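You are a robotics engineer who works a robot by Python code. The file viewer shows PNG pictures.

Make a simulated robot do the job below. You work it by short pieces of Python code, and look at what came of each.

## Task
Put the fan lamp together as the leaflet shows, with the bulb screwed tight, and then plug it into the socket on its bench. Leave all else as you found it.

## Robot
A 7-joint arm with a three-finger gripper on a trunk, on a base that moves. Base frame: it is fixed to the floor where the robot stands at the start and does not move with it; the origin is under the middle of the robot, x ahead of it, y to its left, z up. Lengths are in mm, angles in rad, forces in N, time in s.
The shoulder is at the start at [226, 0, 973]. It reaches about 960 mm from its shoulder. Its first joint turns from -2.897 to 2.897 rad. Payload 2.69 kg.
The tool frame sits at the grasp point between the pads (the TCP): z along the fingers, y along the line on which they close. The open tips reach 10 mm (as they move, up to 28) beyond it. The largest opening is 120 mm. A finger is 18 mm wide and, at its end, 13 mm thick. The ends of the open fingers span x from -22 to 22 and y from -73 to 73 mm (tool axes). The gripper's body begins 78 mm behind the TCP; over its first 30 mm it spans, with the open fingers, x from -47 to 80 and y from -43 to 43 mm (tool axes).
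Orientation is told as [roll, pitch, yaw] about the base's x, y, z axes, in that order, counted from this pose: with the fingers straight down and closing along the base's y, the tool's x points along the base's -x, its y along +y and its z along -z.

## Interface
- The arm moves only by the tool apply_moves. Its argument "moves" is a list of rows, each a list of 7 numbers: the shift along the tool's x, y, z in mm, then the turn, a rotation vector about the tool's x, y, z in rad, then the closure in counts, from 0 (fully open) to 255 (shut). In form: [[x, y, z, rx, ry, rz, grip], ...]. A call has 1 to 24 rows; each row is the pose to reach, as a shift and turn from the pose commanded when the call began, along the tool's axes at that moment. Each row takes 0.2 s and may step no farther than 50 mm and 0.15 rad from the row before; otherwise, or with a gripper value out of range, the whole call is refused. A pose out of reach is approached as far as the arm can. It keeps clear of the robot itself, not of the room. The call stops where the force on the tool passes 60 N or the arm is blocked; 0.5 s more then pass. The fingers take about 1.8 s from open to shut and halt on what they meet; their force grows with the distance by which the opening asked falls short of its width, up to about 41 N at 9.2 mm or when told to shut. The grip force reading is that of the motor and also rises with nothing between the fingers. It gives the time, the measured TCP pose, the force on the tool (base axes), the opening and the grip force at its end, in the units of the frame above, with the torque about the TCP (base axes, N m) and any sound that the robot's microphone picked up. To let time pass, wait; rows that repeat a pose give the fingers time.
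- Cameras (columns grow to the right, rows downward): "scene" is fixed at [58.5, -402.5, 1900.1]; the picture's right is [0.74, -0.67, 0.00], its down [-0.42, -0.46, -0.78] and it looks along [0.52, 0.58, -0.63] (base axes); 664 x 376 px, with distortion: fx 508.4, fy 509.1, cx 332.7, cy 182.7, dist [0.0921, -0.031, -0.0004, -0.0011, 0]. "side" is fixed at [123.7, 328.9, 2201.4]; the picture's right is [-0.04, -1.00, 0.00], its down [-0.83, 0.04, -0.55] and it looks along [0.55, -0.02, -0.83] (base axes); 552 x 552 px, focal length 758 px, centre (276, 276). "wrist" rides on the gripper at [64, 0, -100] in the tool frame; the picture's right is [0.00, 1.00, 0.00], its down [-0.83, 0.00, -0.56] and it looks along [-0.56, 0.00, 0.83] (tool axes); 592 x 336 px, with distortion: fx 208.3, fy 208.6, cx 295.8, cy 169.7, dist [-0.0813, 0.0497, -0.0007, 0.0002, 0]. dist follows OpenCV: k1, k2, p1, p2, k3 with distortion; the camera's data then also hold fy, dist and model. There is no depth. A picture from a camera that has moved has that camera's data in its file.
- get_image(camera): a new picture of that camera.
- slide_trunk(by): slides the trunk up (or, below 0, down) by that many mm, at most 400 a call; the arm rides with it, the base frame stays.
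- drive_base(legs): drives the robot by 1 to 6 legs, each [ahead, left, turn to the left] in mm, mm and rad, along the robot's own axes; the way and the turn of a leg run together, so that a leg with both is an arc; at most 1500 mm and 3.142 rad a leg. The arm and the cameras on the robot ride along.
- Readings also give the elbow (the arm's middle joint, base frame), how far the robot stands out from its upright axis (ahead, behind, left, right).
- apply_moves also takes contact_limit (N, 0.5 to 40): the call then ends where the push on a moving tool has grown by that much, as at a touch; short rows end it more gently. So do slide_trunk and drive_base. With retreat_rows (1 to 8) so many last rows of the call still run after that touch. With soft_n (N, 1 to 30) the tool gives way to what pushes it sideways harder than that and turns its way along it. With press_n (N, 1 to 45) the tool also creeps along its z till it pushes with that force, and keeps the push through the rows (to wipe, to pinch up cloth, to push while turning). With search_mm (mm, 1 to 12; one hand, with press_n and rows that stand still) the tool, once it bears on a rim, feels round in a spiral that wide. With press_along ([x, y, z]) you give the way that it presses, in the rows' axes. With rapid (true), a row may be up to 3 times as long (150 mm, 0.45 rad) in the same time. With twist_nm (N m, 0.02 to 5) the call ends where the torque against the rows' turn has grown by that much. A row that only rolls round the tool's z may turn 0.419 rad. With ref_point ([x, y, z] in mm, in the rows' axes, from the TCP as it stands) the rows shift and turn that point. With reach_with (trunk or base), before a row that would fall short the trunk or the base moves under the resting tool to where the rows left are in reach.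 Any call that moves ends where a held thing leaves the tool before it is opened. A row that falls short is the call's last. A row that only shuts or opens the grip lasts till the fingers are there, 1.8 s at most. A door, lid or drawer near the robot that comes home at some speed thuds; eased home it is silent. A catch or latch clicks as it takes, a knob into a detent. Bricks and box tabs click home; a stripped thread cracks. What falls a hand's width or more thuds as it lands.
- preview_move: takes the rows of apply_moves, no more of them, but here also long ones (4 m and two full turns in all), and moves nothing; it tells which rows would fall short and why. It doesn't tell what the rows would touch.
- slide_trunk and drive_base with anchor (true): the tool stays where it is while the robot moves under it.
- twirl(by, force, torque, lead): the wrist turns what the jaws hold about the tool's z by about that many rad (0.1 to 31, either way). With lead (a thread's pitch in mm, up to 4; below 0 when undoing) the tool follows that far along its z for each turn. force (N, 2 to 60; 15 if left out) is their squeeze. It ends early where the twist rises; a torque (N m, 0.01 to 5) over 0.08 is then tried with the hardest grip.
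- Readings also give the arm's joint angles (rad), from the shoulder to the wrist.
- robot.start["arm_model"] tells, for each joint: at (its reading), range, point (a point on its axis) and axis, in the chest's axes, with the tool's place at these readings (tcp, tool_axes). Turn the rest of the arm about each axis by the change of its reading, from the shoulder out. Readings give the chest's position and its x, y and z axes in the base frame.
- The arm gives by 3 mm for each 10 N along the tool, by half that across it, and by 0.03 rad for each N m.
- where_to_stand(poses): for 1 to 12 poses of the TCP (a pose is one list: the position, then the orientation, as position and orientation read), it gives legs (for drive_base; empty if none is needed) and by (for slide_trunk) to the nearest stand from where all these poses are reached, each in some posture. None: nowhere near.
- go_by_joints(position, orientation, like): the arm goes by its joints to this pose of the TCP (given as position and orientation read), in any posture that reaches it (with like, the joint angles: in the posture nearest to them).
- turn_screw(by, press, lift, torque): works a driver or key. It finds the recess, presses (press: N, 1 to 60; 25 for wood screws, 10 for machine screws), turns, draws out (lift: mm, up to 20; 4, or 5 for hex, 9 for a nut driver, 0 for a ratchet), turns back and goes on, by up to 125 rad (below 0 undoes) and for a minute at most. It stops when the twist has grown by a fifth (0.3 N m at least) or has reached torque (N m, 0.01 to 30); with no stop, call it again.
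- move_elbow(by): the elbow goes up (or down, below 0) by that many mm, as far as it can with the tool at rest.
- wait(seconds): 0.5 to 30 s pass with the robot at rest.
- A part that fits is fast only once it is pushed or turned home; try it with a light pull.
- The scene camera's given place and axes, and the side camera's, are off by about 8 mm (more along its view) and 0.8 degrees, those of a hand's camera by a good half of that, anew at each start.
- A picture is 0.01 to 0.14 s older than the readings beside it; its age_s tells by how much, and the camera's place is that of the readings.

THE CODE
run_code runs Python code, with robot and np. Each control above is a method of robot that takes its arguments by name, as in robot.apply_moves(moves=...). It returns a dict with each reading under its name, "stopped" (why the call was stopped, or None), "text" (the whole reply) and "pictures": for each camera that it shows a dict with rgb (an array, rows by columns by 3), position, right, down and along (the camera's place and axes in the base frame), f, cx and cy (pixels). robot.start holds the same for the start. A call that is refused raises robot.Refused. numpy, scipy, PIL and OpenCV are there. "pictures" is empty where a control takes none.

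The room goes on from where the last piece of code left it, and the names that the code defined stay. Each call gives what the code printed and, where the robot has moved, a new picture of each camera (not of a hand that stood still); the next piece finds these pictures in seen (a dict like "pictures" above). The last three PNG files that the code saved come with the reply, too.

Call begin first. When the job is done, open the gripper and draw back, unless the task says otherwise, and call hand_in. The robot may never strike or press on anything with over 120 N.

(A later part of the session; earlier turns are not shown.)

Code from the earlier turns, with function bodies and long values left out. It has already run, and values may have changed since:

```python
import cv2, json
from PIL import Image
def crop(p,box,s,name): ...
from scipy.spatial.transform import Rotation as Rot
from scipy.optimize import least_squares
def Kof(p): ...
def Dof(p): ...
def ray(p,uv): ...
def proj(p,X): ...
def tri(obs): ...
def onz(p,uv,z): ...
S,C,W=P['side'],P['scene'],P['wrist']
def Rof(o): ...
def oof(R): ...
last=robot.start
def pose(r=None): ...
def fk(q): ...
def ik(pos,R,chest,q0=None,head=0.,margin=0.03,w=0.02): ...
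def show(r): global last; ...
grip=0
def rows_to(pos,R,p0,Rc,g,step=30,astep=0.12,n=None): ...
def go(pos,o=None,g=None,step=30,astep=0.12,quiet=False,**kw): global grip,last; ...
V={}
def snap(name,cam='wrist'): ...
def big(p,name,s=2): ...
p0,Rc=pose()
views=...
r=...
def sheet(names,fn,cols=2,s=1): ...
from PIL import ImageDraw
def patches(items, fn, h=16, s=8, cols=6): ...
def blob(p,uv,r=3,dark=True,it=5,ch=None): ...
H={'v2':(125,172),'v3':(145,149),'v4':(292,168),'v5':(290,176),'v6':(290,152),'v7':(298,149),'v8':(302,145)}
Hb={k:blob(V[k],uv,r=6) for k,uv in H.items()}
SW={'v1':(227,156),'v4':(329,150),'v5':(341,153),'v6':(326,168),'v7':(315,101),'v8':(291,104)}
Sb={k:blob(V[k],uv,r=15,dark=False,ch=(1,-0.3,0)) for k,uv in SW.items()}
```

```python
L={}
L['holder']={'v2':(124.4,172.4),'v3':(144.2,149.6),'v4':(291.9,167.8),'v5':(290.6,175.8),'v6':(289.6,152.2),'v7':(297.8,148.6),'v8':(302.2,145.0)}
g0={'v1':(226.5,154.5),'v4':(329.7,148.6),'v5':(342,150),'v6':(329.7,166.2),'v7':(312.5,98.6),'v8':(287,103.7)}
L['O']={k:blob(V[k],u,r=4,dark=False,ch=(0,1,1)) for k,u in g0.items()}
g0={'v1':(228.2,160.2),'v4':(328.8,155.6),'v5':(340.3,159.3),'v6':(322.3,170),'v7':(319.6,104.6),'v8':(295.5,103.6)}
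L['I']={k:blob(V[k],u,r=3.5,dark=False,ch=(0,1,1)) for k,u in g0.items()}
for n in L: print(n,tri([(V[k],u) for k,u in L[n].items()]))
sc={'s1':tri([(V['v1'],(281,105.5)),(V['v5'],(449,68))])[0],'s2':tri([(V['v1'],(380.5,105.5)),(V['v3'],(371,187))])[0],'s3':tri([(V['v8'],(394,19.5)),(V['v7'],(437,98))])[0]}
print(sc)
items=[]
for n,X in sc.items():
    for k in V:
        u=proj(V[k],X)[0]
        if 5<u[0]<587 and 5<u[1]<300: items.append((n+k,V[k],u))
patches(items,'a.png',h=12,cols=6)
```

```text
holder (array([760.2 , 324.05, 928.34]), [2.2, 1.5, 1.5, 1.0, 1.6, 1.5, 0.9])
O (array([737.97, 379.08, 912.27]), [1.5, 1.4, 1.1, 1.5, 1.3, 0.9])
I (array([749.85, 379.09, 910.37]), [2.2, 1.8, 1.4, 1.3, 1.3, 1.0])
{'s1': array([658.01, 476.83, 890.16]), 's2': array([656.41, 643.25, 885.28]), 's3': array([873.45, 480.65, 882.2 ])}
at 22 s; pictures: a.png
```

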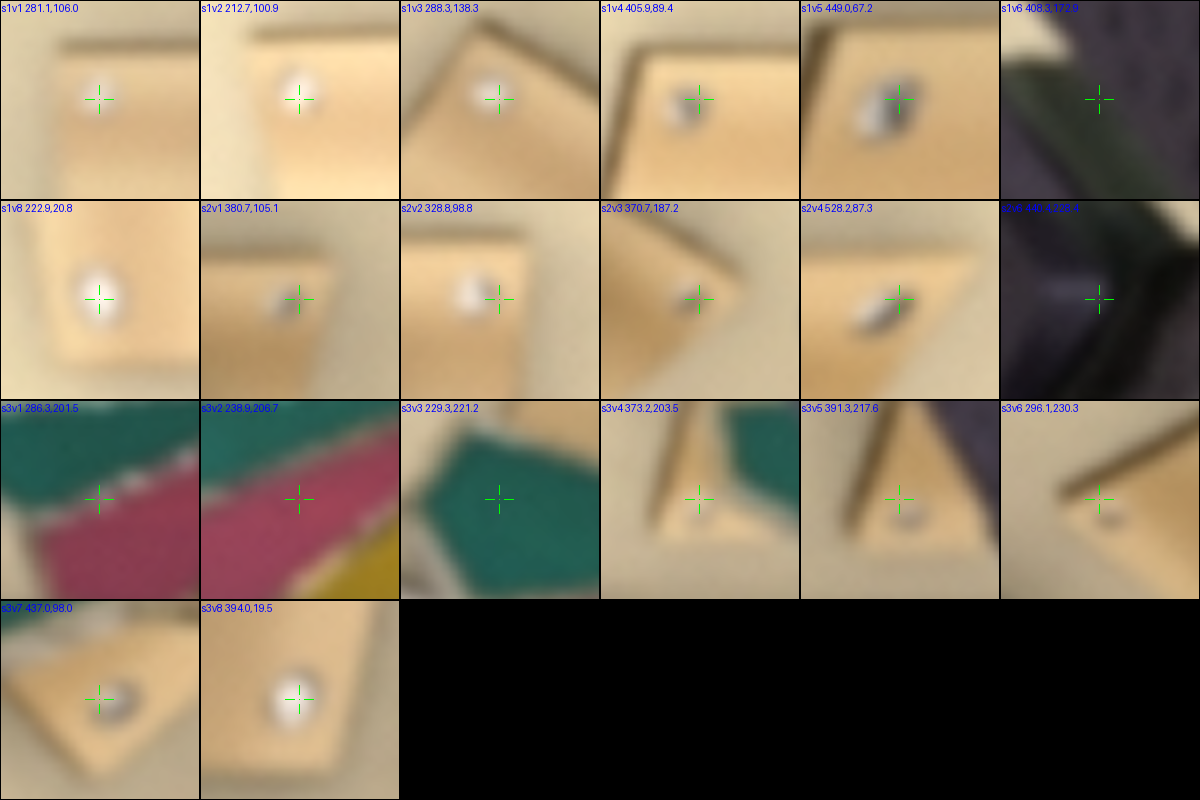

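```python
IT={a:u for a,_,u in items}
def off(lab,dx,dy): return IT[lab]+np.array([dx,dy])/8.
L['s1']={'v1':off('s1v1',-2,-2),'v2':off('s1v2',0,-6),'v3':off('s1v3',-6,-4),'v4':off('s1v4',-15,9),'v5':off('s1v5',-10,10),'v8':off('s1v8',0,-1)}
L['s2']={'v1':off('s2v1',-16,3),'v2':off('s2v2',-22,-4),'v3':off('s2v3',-10,-2),'v4':off('s2v4',-16,11)}
L['s3']={'v4':off('s3v4',0,12),'v5':off('s3v5',7,15),'v6':off('s3v6',10,17),'v7':off('s3v7',14,5),'v8':off('s3v8',-6,2)}
def camR(p):
    Rm=np.array([p['right'],p['down'],p['along']]).T
    u,_,vt=np.linalg.svd(Rm);return u@vt
def corr(p,x):
    Rm=camR(p);q=dict(p);q['position']=np.array(p['position'])+Rm@x[:3]
    R2=Rm@Rot.from_rotvec(x[3:6]).as_matrix();q['right'],q['down'],q['along']=R2.T
    return q
def BA(L,per=False,sig=(0.7,0.002),prior=(3,0.006)):
    names=list(L);vs=sorted({k for n in L for k in L[n]})
    X0=np.array([tri([(V[k],u) for k,u in L[n].items()])[0] for n in names])
    def un(x):
        cams={k:corr(V[k],x[:6]+(x[6+3*len(names)+6*i:][:6] if per else 0)) for i,k in enumerate(vs)}
        return cams,x[6:6+3*len(names)].reshape(-1,3)
    def f(x):
        cams,X=un(x);res=[]
        for n,Xi in zip(names,X):
            for k,u in L[n].items(): res+=list((proj(cams[k],Xi)[0]-u)/0.3)
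        res+=list(x[:3]/prior[0])+list(x[3:6]/prior[1])
        if per: res+=list((x[6+3*len(names):].reshape(-1,6)/([sig[0]]*3+[sig[1]]*3)).ravel())
        return np.array(res)
    x0=np.r_[np.zeros(6),X0.ravel(),np.zeros(6*len(vs) if per else 0)]
    s=least_squares(f,x0,x_scale='jac');cams,X=un(s.x)
    nobs=2*sum(len(L[n]) for n in L)
    cov=np.linalg.inv(s.jac.T@s.jac)
    print('mount',s.x[:3],s.x[3:6]*1000,'sd',np.sqrt(np.diag(cov))[:6]*[1,1,1,1e3,1e3,1e3],'rms px',0.3*np.sqrt(np.mean(s.fun[:nobs]**2)))
    for n,Xi in zip(names,X): print(n,Xi,{k:tuple(np.round(proj(cams[k],Xi)[0]-u,1).tolist()) for k,u in L[n].items()})
    if per:
        for i,k in enumerate(vs): print(k,s.x[6+3*len(names)+6*i:][:6]*[1,1,1,1e3,1e3,1e3])
    return s.x[:6],dict(zip(names,X))
mx,LX=BA(L)
mx2,LX2=BA(L,True)
```

```text
mount [-0.44 -2.99  2.11] [-2.98  5.22 -8.72] sd [0.46 1.71 2.46 1.77 1.49 1.06] rms px 0.45993664627125697
holder [760.8  324.85 924.78] {'v2': (-0.7, 0.2), 'v3': (0.9, 0.3), 'v4': (0.7, -0.2), 'v5': (0.5, -0.1), 'v6': (-1.1, -0.2), 'v7': (-1.0, 0.1), 'v8': (0.3, 0.2)}
O [737.86 379.77 908.28] {'v1': (0.0, 0.0), 'v4': (0.7, 0.1), 'v5': (0.8, 0.1), 'v6': (-0.9, -0.5), 'v7': (-1.0, 0.1), 'v8': (0.2, 0.0)}
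I [749.79 379.91 906.56] {'v1': (-0.1, 0.5), 'v4': (0.9, -0.2), 'v5': (0.8, -0.3), 'v6': (-1.0, -0.2), 'v7': (-0.8, 0.2), 'v8': (0.3, 0.2)}
s1 [657.49 476.4  885.81] {'v1': (-0.2, -0.3), 'v2': (-0.3, -0.4), 'v3': (0.2, -0.1), 'v4': (0.9, -0.2), 'v5': (-0.2, 0.5), 'v8': (0.4, 0.1)}
s2 [654.07 639.09 884.92] {'v1': (-0.0, -0.3), 'v2': (0.0, -0.0), 'v3': (-0.2, 0.0), 'v4': (0.1, 0.2)}
s3 [869.34 481.65 885.56] {'v4': (0.6, -0.1), 'v5': (0.4, 0.2), 'v6': (-0.5, -0.0), 'v7': (-0.6, -0.0), 'v8': (0.2, -0.0)}
mount [ 0.22 -0.41 -0.03] [-0.9   1.7  -7.67] sd [0.89 1.89 2.56 3.41 2.85 2.99] rms px 0.11897531306325901
holder [760.57 324.7  928.54] {'v2': (-0.0, 0.1), 'v3': (0.2, 0.0), 'v4': (0.0, -0.0), 'v5': (-0.1, 0.0), 'v6': (-0.1, 0.1), 'v7': (-0.1, -0.1), 'v8': (0.0, 0.1)}
O [737.89 379.36 911.88] {'v1': (0.1, -0.1), 'v4': (-0.1, 0.3), 'v5': (0.2, 0.0), 'v6': (0.0, -0.2), 'v7': (-0.1, 0.0), 'v8': (0.0, -0.0)}
I [749.8  379.46 910.11] {'v1': (-0.0, 0.4), 'v4': (0.1, -0.1), 'v5': (0.2, -0.3), 'v6': (-0.1, 0.0), 'v7': (-0.0, 0.1), 'v8': (0.1, 0.1)}
s1 [657.87 476.14 890.04] {'v1': (-0.1, -0.1), 'v2': (-0.0, -0.1), 'v3': (-0.1, -0.1), 'v4': (0.3, -0.0), 'v5': (-0.1, 0.1), 'v8': (0.1, -0.1)}
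s2 [654.27 637.96 889.69] {'v1': (0.1, -0.2), 'v2': (-0.0, 0.0), 'v3': (-0.0, 0.1), 'v4': (-0.0, 0.0)}
s3 [869.75 480.71 888.07] {'v4': (-0.1, -0.1), 'v5': (-0.1, 0.1), 'v6': (-0.0, 0.0), 'v7': (0.1, -0.1), 'v8': (-0.1, -0.0)}
v1 [-0.03  0.13 -0.25 -0.36  0.32 -1.72]
v2 [-0.25  0.13 -0.18 -0.29 -0.92 -0.65]
v3 [ 0.1   0.15  0.53 -0.56  0.87  0.15]
v4 [ 0.75 -0.02 -0.23  0.86  1.44  0.93]
v5 [ 0.54 -0.27  0.17 -0.06  0.31  0.99]
v6 [-0.63 -0.41  0.    0.86 -1.36 -0.36]
v7 [-0.8   0.15 -0.13 -0.11 -1.08 -0.49]
v8 [ 0.33  0.12  0.08 -0.46  0.61  0.29]
at 22 s; pictures: none, as the robot has not moved
```

```python
MX=np.array([0,-1,0.5,-0.0015,0.0025,-0.008])
def cam(n): return corr(V[n],MX)
def snap(name,c='wrist',wait=0.5):
    global last
    if wait: last=robot.wait(seconds=wait)
    r=robot.get_image(camera=c);p=dict(r['pictures'][c]);p['tcp'],p['R']=pose();V[name]=p
    if c=='wrist': print(name,'tcp',p['tcp'],last['orientation'],'cam in tool',p['R'].T@(p['position']-p['tcp']))
    return p
print('bulb tip',tri([(cam('v1'),(367,148)),(cam('v2'),(303,151)),(cam('v3'),(347,229))]))
print('tube top',tri([(cam('v1'),(320.5,154)),(cam('v2'),(238,157)),(cam('v3'),(310,221))]))
go([620,480,1110],[0,0,-0.5],quiet=True)
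go([600,600,1060],[0,-0.3,0],quiet=True);snap('b1')
r=go([610,610,985],[0,-0.6,0]);snap('b2')
sheet(['b1','b2'],'a.png',cols=1,s=2)
```

```text
bulb tip (array([696.67, 605.46, 962.85]), [1.3, 1.4, 0.4])
tube top (array([691.34, 533.48, 989.39]), [0.2, 0.7, 0.8])
b1 tcp [ 599.9  600.6 1059.4] [0.002, -0.294, -0.007] cam in tool [ 62.94  -1.22 -97.84]
t 27.4 stop None pos [610.4, 610.2, 985.2] ori [-0.003, -0.606, 0.009] F [-0.1, -0.5, -0.7] T [0.01, -0.06, -0.01] gap 119.9 gf 0.1
   q [0.073, 2.049, -1.353, 2.182, 1.567, -1.787, 2.098] elbow [643.1, 289.9, 1199.9] chest [224.9, 277.8, 1028.0]
   >> joints allow a turn about the tool's z of: [0.873, -5.061]
b2 tcp [610.3 610.2 985.5] [-0.001, -0.604, 0.008] cam in tool [ 62.61  -1.04 -99.09]
at 28 s; pictures: scene, wrist, side, a.png
```

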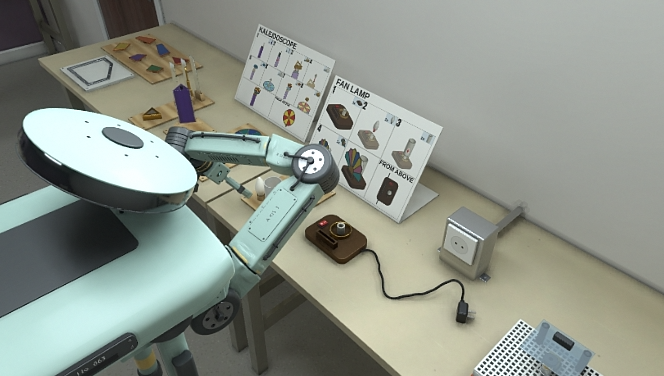

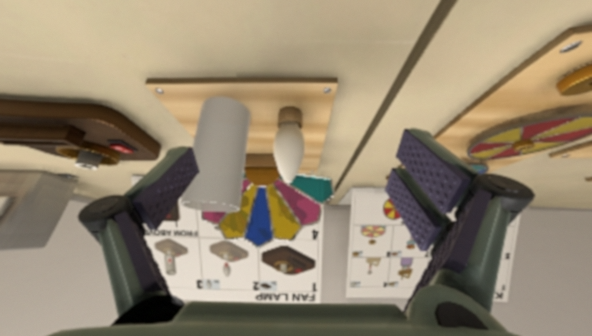

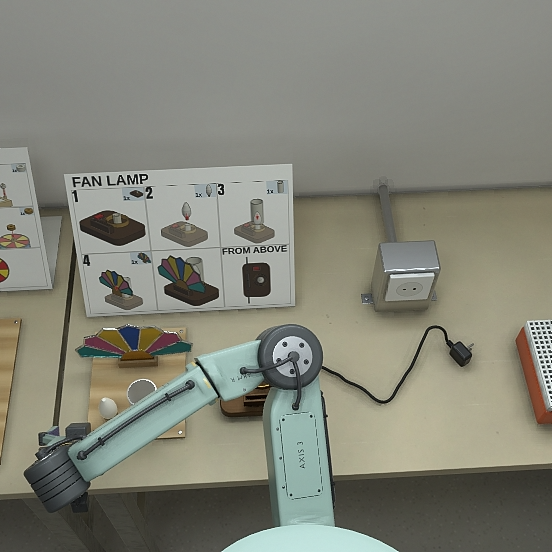

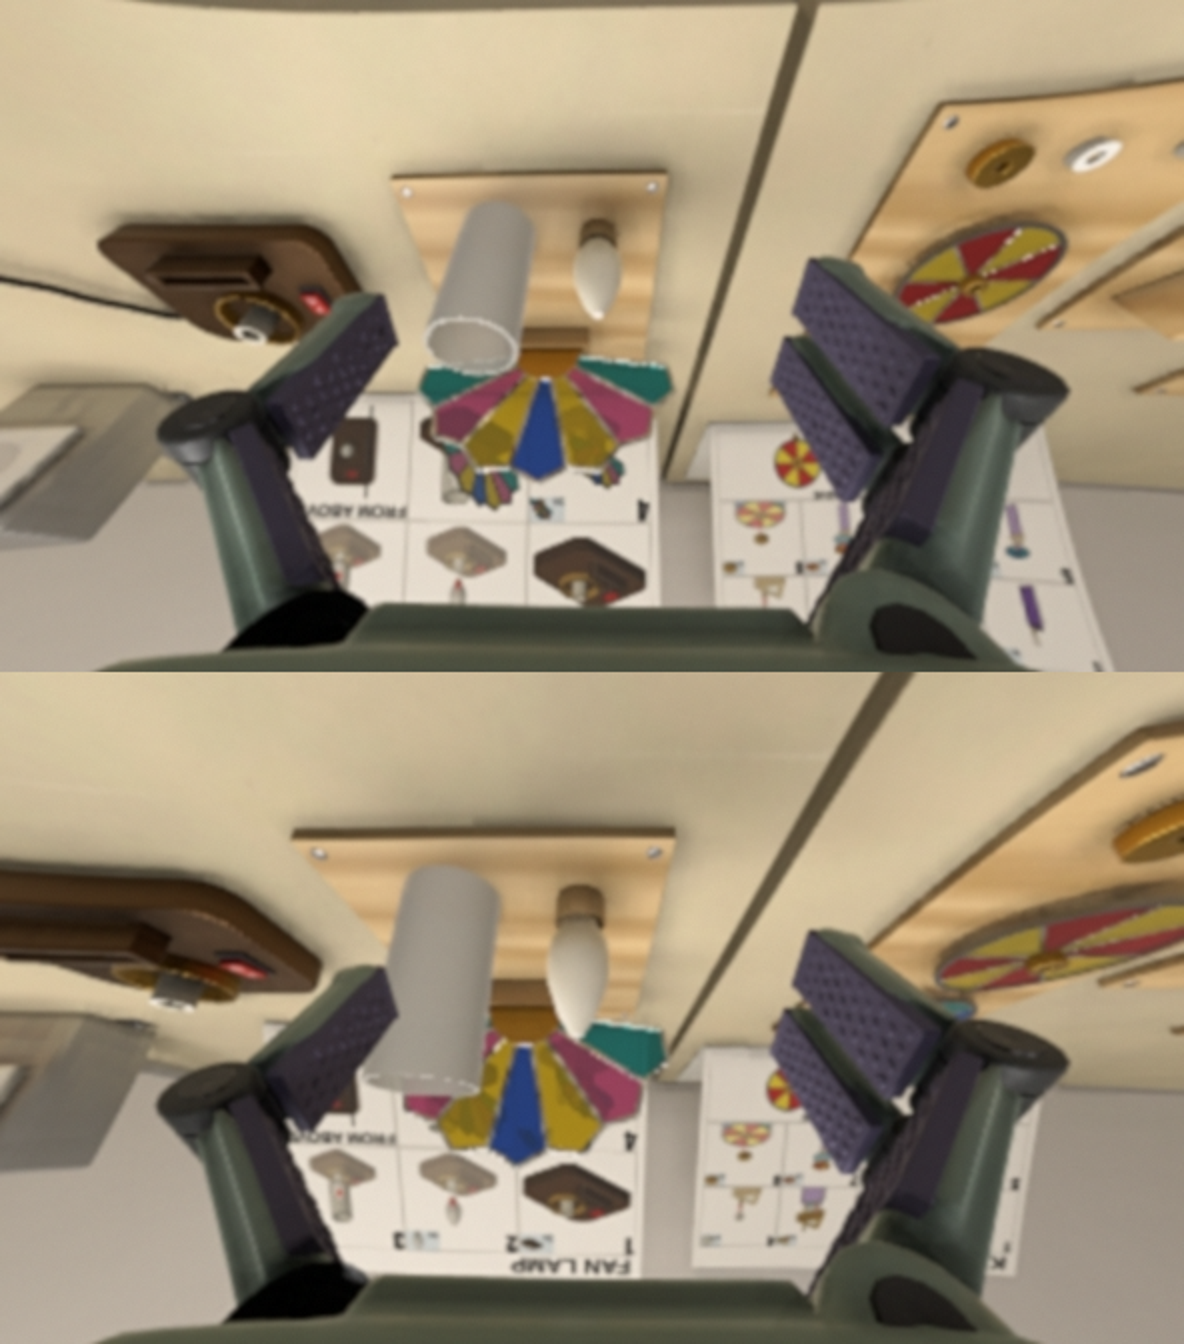

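```python
go([620,610,1050],[0,-0.2,0],quiet=True)
go([690,640,1040],[0,0,-1.0],g=110,quiet=True);snap('b3')
go([690,605,1040],[0,0,0],quiet=True)
r=go([690,600,1030],[0,0,1.3]);snap('b4')
sheet(['b3','b4'],'a.png',cols=1,s=2)
```

```text
b3 tcp [ 689.9  640.6 1039.3] [0.003, 0.004, -0.996] cam in tool [ 63.53  -1.7  -99.25]
t 36.6 stop None pos [691.0, 599.9, 1030.2] ori [0.0, 0.002, 1.294] F [0.0, -0.4, 0.7] T [-0.01, -0.03, -0.05] gap 68.3 gf 0.1
   q [0.154, 1.881, -1.232, 1.641, 1.92, -1.871, 0.3] elbow [665.0, 262.5, 1149.4] chest [225.6, 278.4, 1026.0]
   >> joints allow a turn about the tool's z of: [2.793, -3.316]
b4 tcp [ 691.   599.7 1030. ] [0.0, 0.001, 1.292] cam in tool [ 64.12  -0.54 -99.64]
at 37 s; pictures: scene, wrist, side, a.png
```

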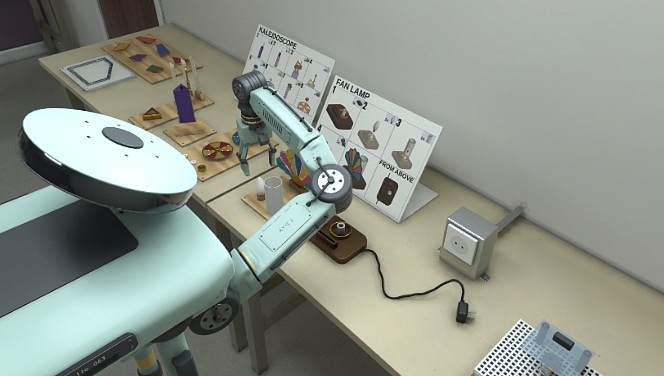

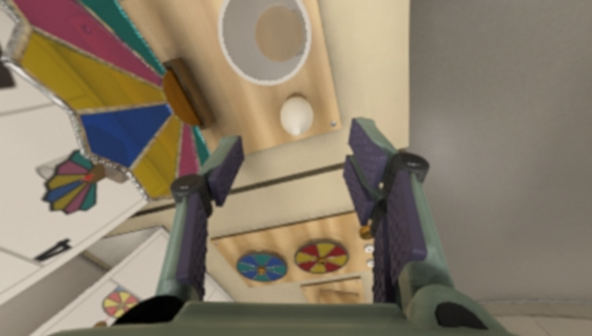

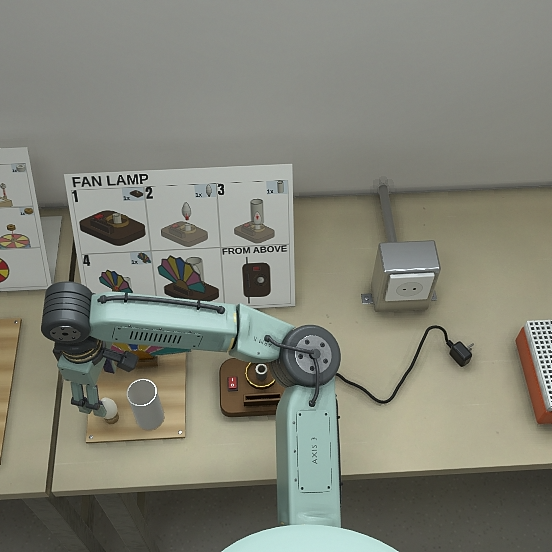

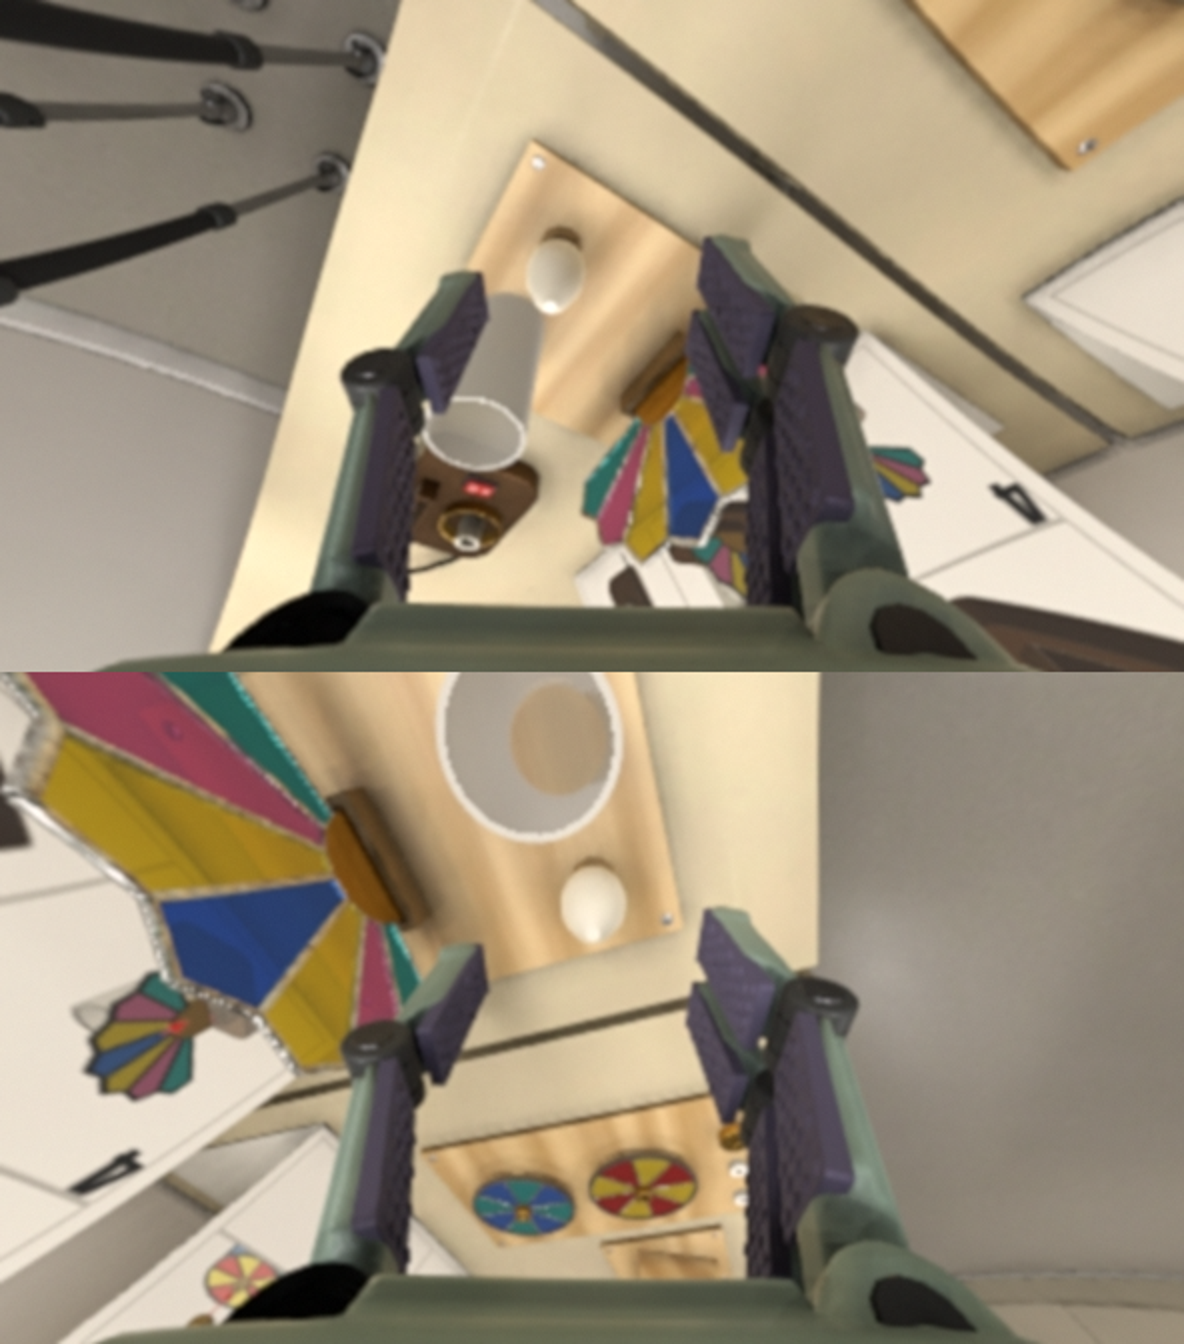

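```python
def circ(c,r,z=None,n=60,R=np.eye(3)):
    c=np.array([c[0],c[1],c[2] if z is None else z],float);t=np.linspace(0,2*np.pi,n)
    return c+np.c_[r*np.cos(t),r*np.sin(t),0*t]@R.T
def overlay(p,lines,center=None,h=40,s=6,lab=''):
    if center is None: center=proj(p,np.vstack(lines).mean(0))[0]
    W_=int((2*h+1)*s)
    M=np.array([[1/s,0,center[0]-(W_-1)/2/s],[0,1/s,center[1]-(W_-1)/2/s]])
    im=Image.fromarray(cv2.warpAffine(p['rgb'],M,(W_,W_),flags=cv2.INTER_CUBIC|cv2.WARP_INVERSE_MAP));d=ImageDraw.Draw(im)
    cols=[(255,0,0),(0,200,0),(0,0,255),(255,0,255),(0,200,200)]
    for i,l in enumerate(lines):
        u=(proj(p,l)-center)*s+(W_-1)/2
        if len(u)==1: d.ellipse([u[0,0]-2,u[0,1]-2,u[0,0]+2,u[0,1]+2],outline=cols[i%5])
        else: d.line([tuple(a) for a in u],fill=cols[i%5])
    d.text((2,2),'%s c=%.1f,%.1f s=%g'%(lab,center[0],center[1],s),fill=(0,0,255))
    return im
def tile(ims,fn,cols=3):
    w=max(i.width for i in ims);h=max(i.height for i in ims)
    out=Image.new('RGB',(w*min(cols,len(ims)),h*((len(ims)+cols-1)//cols)))
    for i,im in enumerate(ims): out.paste(im,((i%cols)*w,(i//cols)*h))
    out.save(fn)
T,e=tri([(cam('b1'),(298.5,158.5)),(cam('b2'),(288,183)),(cam('b3'),(275.5,153.5)),(cam('b4'),(297,132.5))]);print(T,e)
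ln=[T[None],circ(T,14,930),circ(T,11,905),circ(T,11,889.5)]
tile([overlay(cam(k),ln,h=44,s=5,lab=k) for k in('b1','b2','b3','b4','v2','v3')],'a.png')
tb=np.array([691.3,533.5,989.4])
ln=[circ(tb,26),circ(tb,26,889.5)]
tile([overlay(cam(k),ln,h=72,s=3,lab=k) for k in('b1','b2','b3','b4','v2','v3')],'b.png')
```

```text
[690.96 603.96 969.38] [0.7, 0.7, 0.9, 1.0]
at 37 s; pictures: a.png, b.png
```

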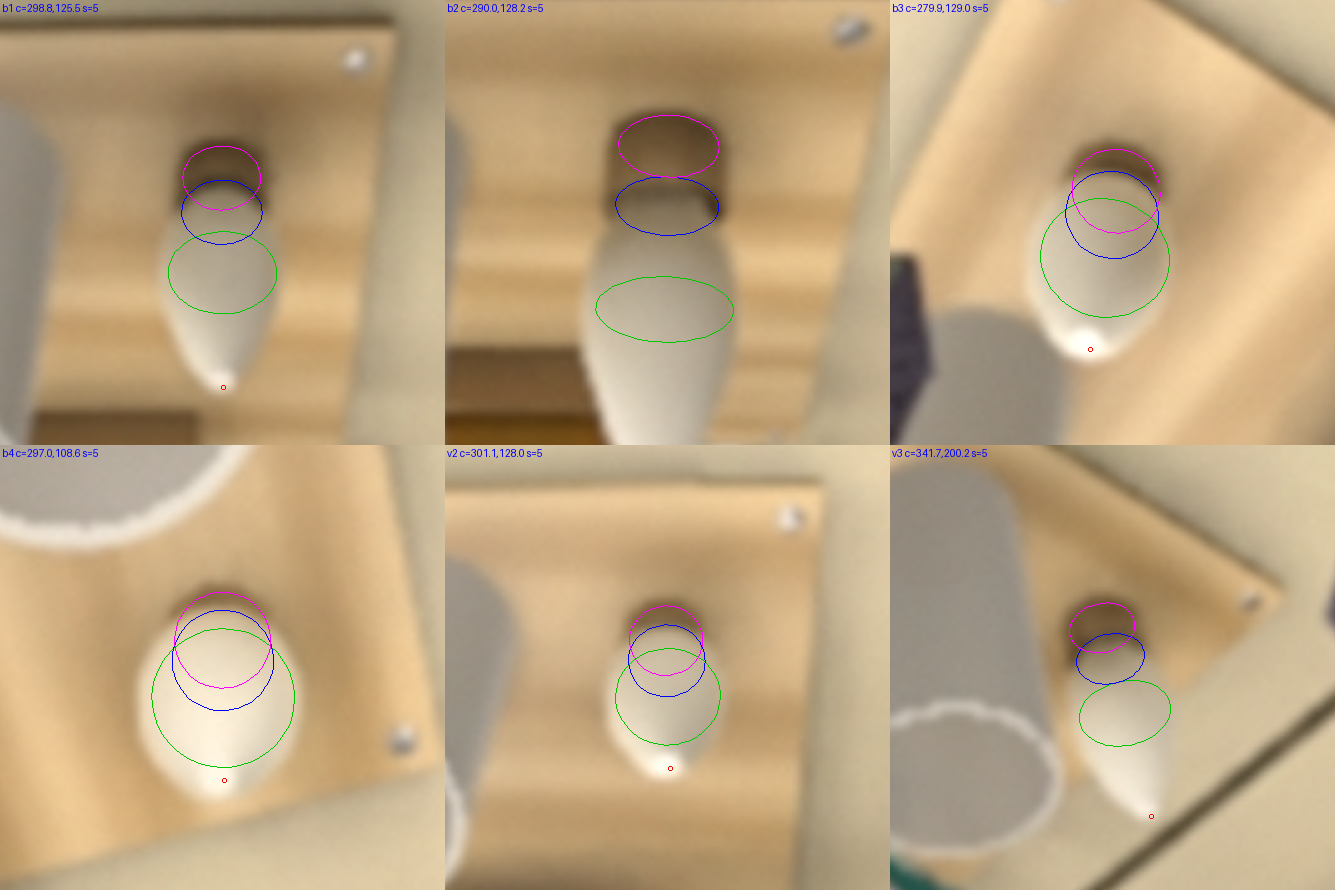

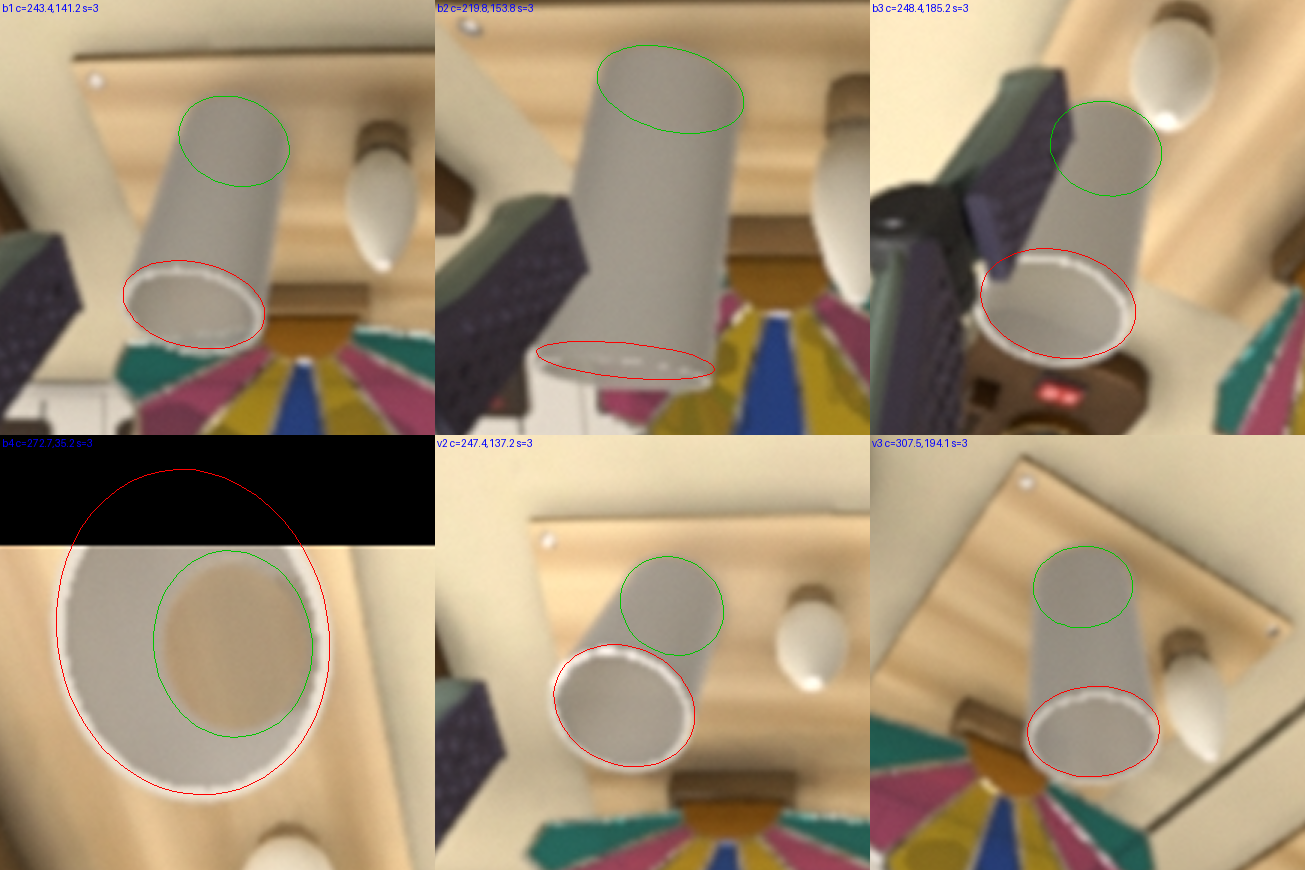

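```python
wt=dict(W);wt.update(position=np.array([64,0,-100.]),right=np.array([0,1.,0]),down=np.array([-0.8305,0,-0.557]),along=np.array([-0.557,0,0.8305]))
WT=corr(wt,MX)
def onplane(p,uv,n,c):
    o,d=ray(p,uv);n=np.array(n,float);return o+d*(c-n@o)/(n@d)
print('open L',[onplane(WT,u,(0,1,0),-60) for u in((192,148),(198,171),(152,227))])
print('open R',[onplane(WT,u,(0,1,0),60) for u in((405,130),(397,156),(446,211),(392,170),(386,191),(425,249))])
print('68 L',[onplane(WT,u,(0,1,0),-34.1) for u in((241.5,136.5),(243.5,157),(221,205))])
print('68 R',[onplane(WT,u,(0,1,0),34.1) for u in((352,119),(349,141),(374,188),(347,156),(344,175),(364,224))])
hc=np.array([760.6,324.7,928.5])
ln=[circ(hc,11.5),circ(hc,7),circ(hc,30,912),circ(hc,11.5,905)]
tile([overlay(cam(k),ln,h=44,s=5,lab=k) for k in('v3','v4','v5','v6','v7','v8')],'a.png')
crop(V['b2'],(0,85,180,185),6,'b.png')
```

```text
open L [array([  8.28, -60.  ,   6.21]), array([ -7.17, -60.  ,   5.24]), array([ -3.21, -60.  , -42.3 ])]
open R [array([20.58, 60.  ,  6.09]), array([ 4.2 , 60.  ,  5.96]), array([  6.63,  60.  , -41.5 ]), array([-6.18, 60.  ,  6.59]), array([-22.3 ,  60.  ,   5.72]), array([-17.17,  60.  , -42.1 ])]
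68 L [array([  8.78, -34.1 ,  20.82]), array([ -4.84, -34.1 ,  18.53]), array([ -2.13, -34.1 , -29.53])]
68 R [array([20.5 , 34.1 , 21.83]), array([ 6.3 , 34.1 , 20.74]), array([  8.54,  34.1 , -29.46]), array([-4.14, 34.1 , 19.73]), array([-19.23,  34.1 ,  19.34]), array([-13.97,  34.1 , -29.78])]
at 37 s; pictures: a.png, b.png
```

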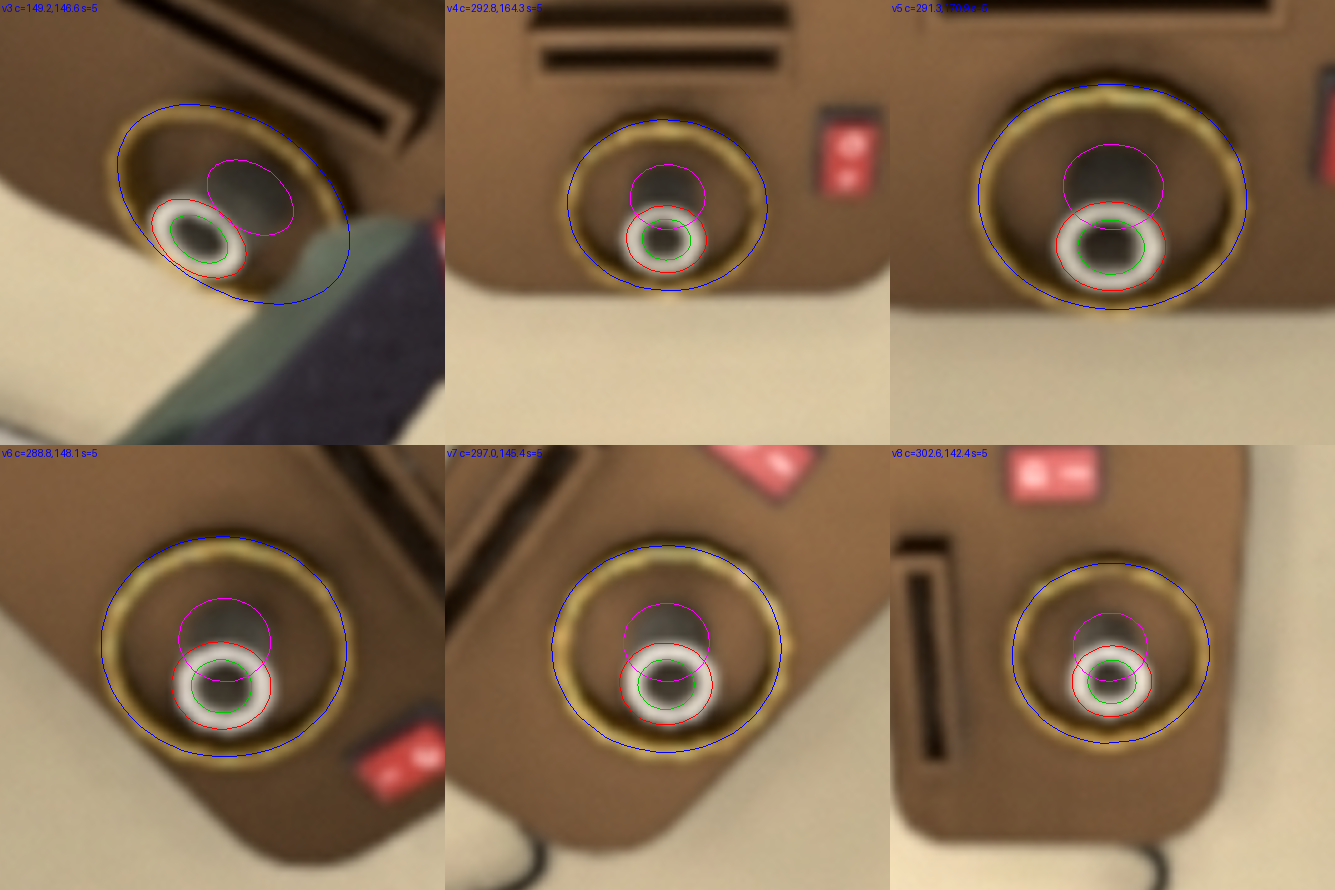

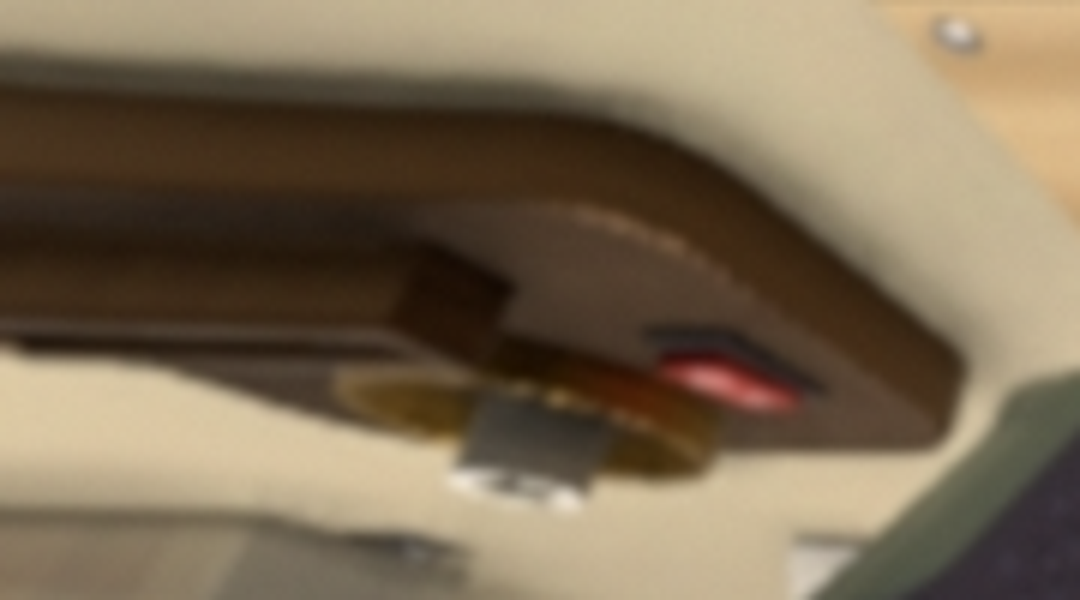

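```python
def cnt(gap): return int(round(255*(1-gap/120.)))
bulb=np.array([691,603.7,930.])
go([691,603.7,990],[0,0,1.3],g=cnt(54),quiet=True)
snap('b5')
r=go([691,603.7,938],[0,0,1.3],step=10,contact_limit=4)
snap('b6')
ln=[np.array([[691,603.7,970.]]),circ(bulb,16)]
tile([overlay(cam(k),ln,h=80,s=4,lab=k) for k in('b5','b6')],'a.png')
```

```text
b5 tcp [691.  603.4 990.9] [0.001, 0.002, 1.301] cam in tool [ 64.33  -0.62 -99.17]
t 40.9 stop None pos [691.8, 603.5, 938.4] ori [0.001, 0.002, 1.301] F [0.7, -0.2, 0.3] T [-0.02, 0.02, 0.01] gap 53.5 gf 0.0
   q [0.178, 1.761, -1.351, 1.763, 1.805, -1.749, 0.328] elbow [675.9, 250.1, 1104.3] chest [226.1, 278.3, 1027.6]
   >> joints allow a turn about the tool's z of: [2.793, -3.316]
b6 tcp [691.8 603.3 938.5] [0.001, 0.002, 1.301] cam in tool [ 64.81   0.39 -97.87]
at 41 s; pictures: scene, wrist, side, a.png
```

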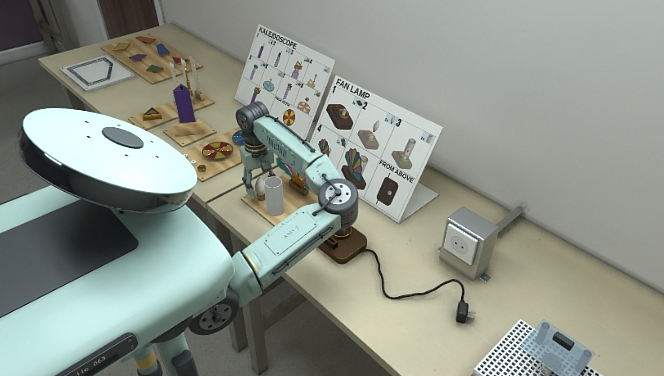

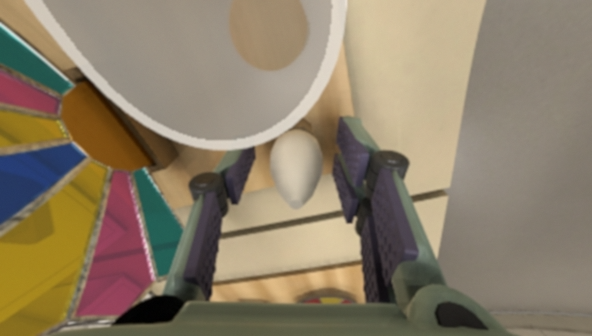

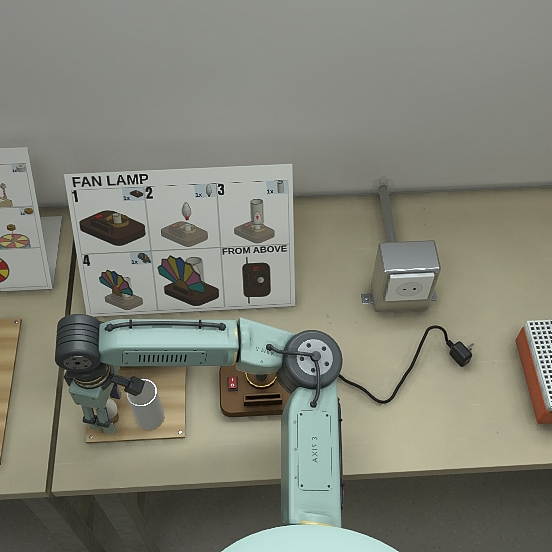

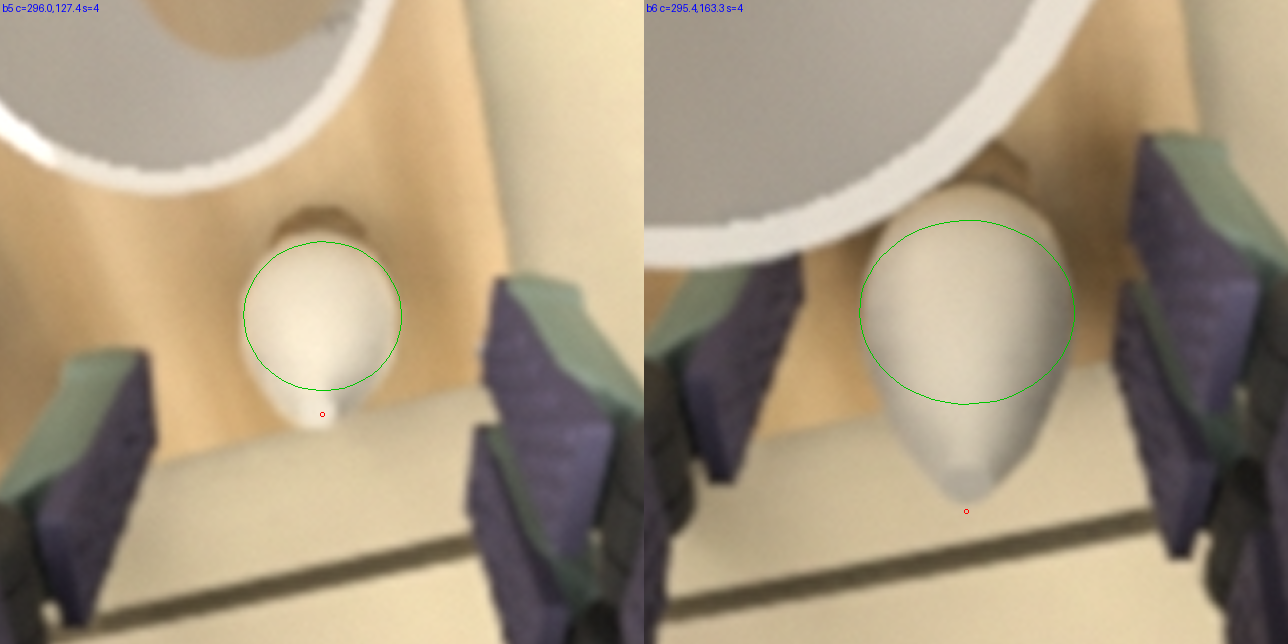

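```python
def setgrip(gap,n=3,**kw):
    global grip
    grip=cnt(gap)
    return show(robot.apply_moves(moves=[[0,0,0,0,0,0,grip]]*n,**kw))
setgrip(36);setgrip(27.5,4)
snap('b7');print(last['force'],last['ft_torque'])
tile([overlay(cam(k),ln,h=80,s=4,lab=k) for k in('b6','b7')],'a.png')
```

```text
t 42.6 stop None pos [691.8, 603.3, 938.5] ori [0.001, 0.002, 1.301] F [0.2, -0.5, 0.1] T [-0.02, 0.04, 0.0] gap 36.4 gf 0.0
   q [0.178, 1.761, -1.349, 1.765, 1.805, -1.749, 0.328] elbow [675.9, 250.1, 1104.3] chest [226.1, 278.3, 1027.6]
   >> mean force: [-0.1, 0.17, -0.09]
   >> joints allow a turn about the tool's z of: [2.793, -3.316]
t 44.0 stop None pos [691.8, 603.3, 938.5] ori [0.001, 0.002, 1.301] F [0.8, 0.3, -0.2] T [0.03, -0.04, -0.01] gap 30.9 gf 9.1
   q [0.178, 1.761, -1.349, 1.765, 1.805, -1.749, 0.328] elbow [675.9, 250.1, 1104.3] chest [226.2, 278.3, 1027.6]
   >> mean force: [-0.09, -0.02, -0.02]
   >> joints allow a turn about the tool's z of: [2.793, -3.316]
b7 tcp [691.8 603.3 938.5] [0.001, 0.002, 1.301] cam in tool [ 64.81   0.39 -97.87]
[0.6, -0.2, -0.1] [-0.02, 0.03, 0.0]
at 45 s; pictures: scene, wrist, side, a.png
```

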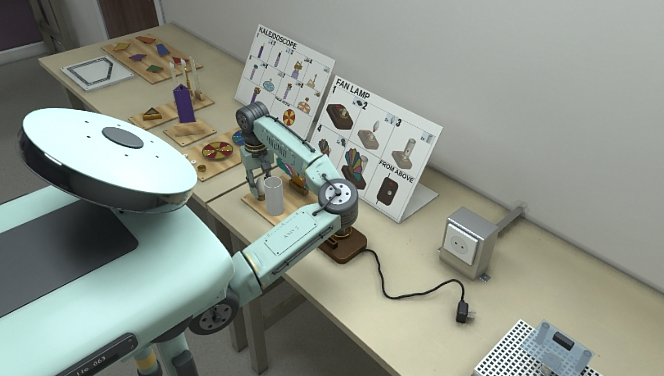

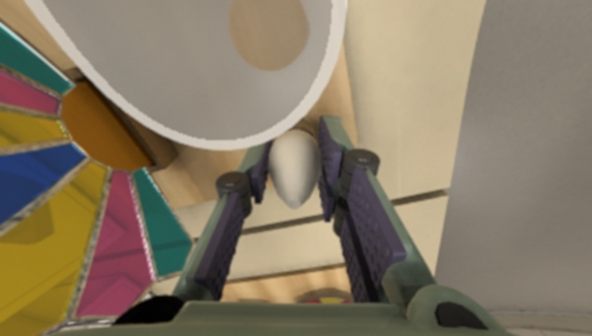

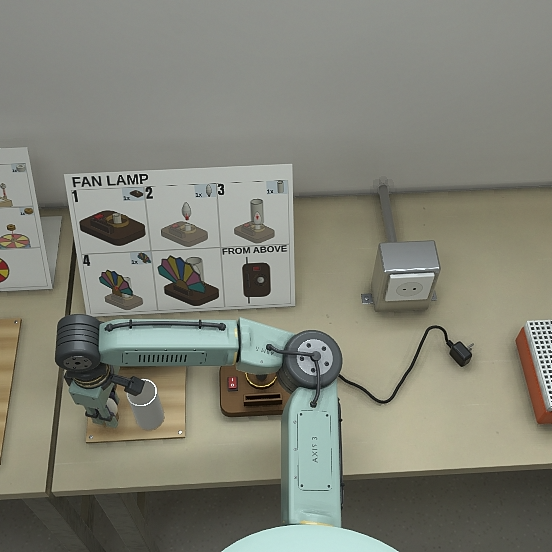

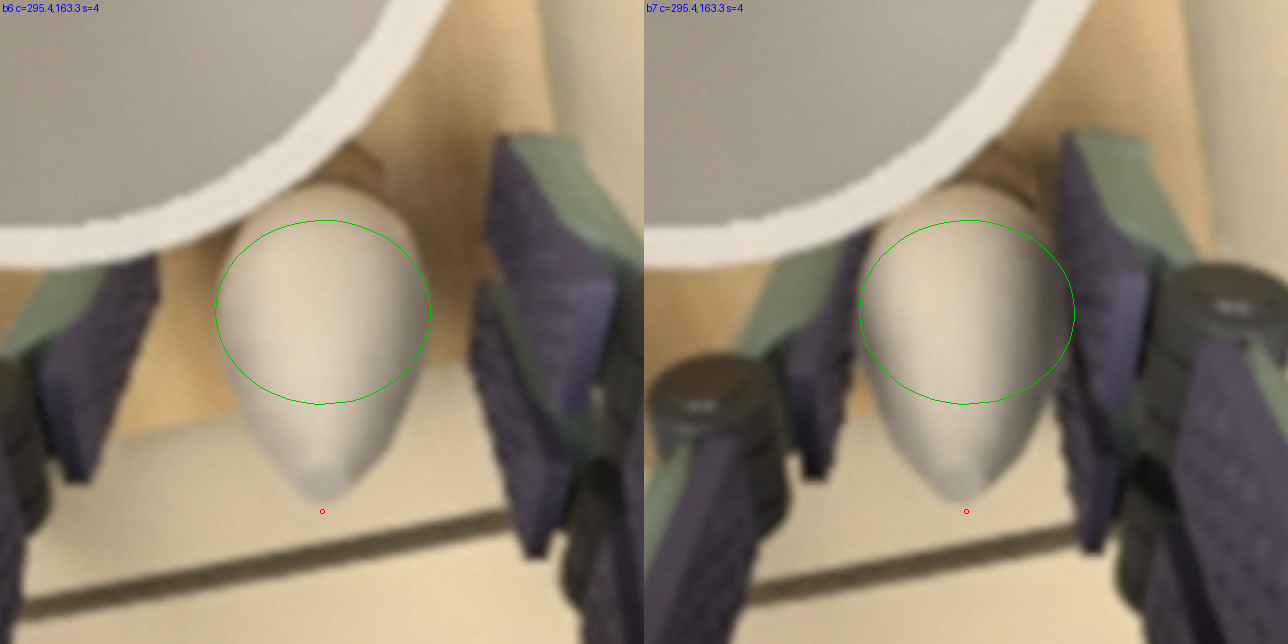

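```python
setgrip(24.2,4)
p,R=pose()
r=go(p+[0,0,30],step=5,contact_limit=6)
if not r['stopped']:
    r=go(p+[0,0,125],step=20)
snap('b8')
big(V['b8'],'a.png')
```

```text
t 45.8 stop None pos [691.8, 603.3, 938.5] ori [0.001, 0.002, 1.301] F [0.6, 0.1, 0.1] T [0.01, -0.02, 0.0] gap 30.9 gf 22.8
   q [0.178, 1.761, -1.349, 1.765, 1.805, -1.749, 0.328] elbow [675.9, 250.1, 1104.3] chest [226.2, 278.3, 1027.6]
   >> mean force: [0.22, -0.08, 0.09]
   >> joints allow a turn about the tool's z of: [2.793, -3.316]
t 47.6 stop None pos [690.8, 603.6, 966.7] ori [-0.001, 0.002, 1.301] F [-0.3, 0.5, -0.9] T [0.01, -0.01, 0.01] gap 30.9 gf 22.9
   q [0.166, 1.794, -1.304, 1.73, 1.84, -1.794, 0.323] elbow [678.5, 255.4, 1113.8] chest [226.1, 278.3, 1027.6]
   >> joints allow a turn about the tool's z of: [2.793, -3.316]
t 49.1 stop None pos [690.9, 603.2, 1065.8] ori [-0.001, 0.002, 1.302] F [-0.5, -0.1, 0.1] T [0.02, 0.01, 0.02] gap 30.9 gf 22.5
   q [0.124, 1.929, -1.199, 1.564, 1.95, -1.923, 0.276] elbow [660.4, 271.4, 1165.7] chest [225.3, 278.8, 1026.3]
   >> joints allow a turn about the tool's z of: [2.793, -3.316]
b8 tcp [ 691.   603.  1065.7] [-0.001, 0.002, 1.302] cam in tool [ 63.89   0.3  -98.57]
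at 50 s; pictures: scene, wrist, side, a.png
```

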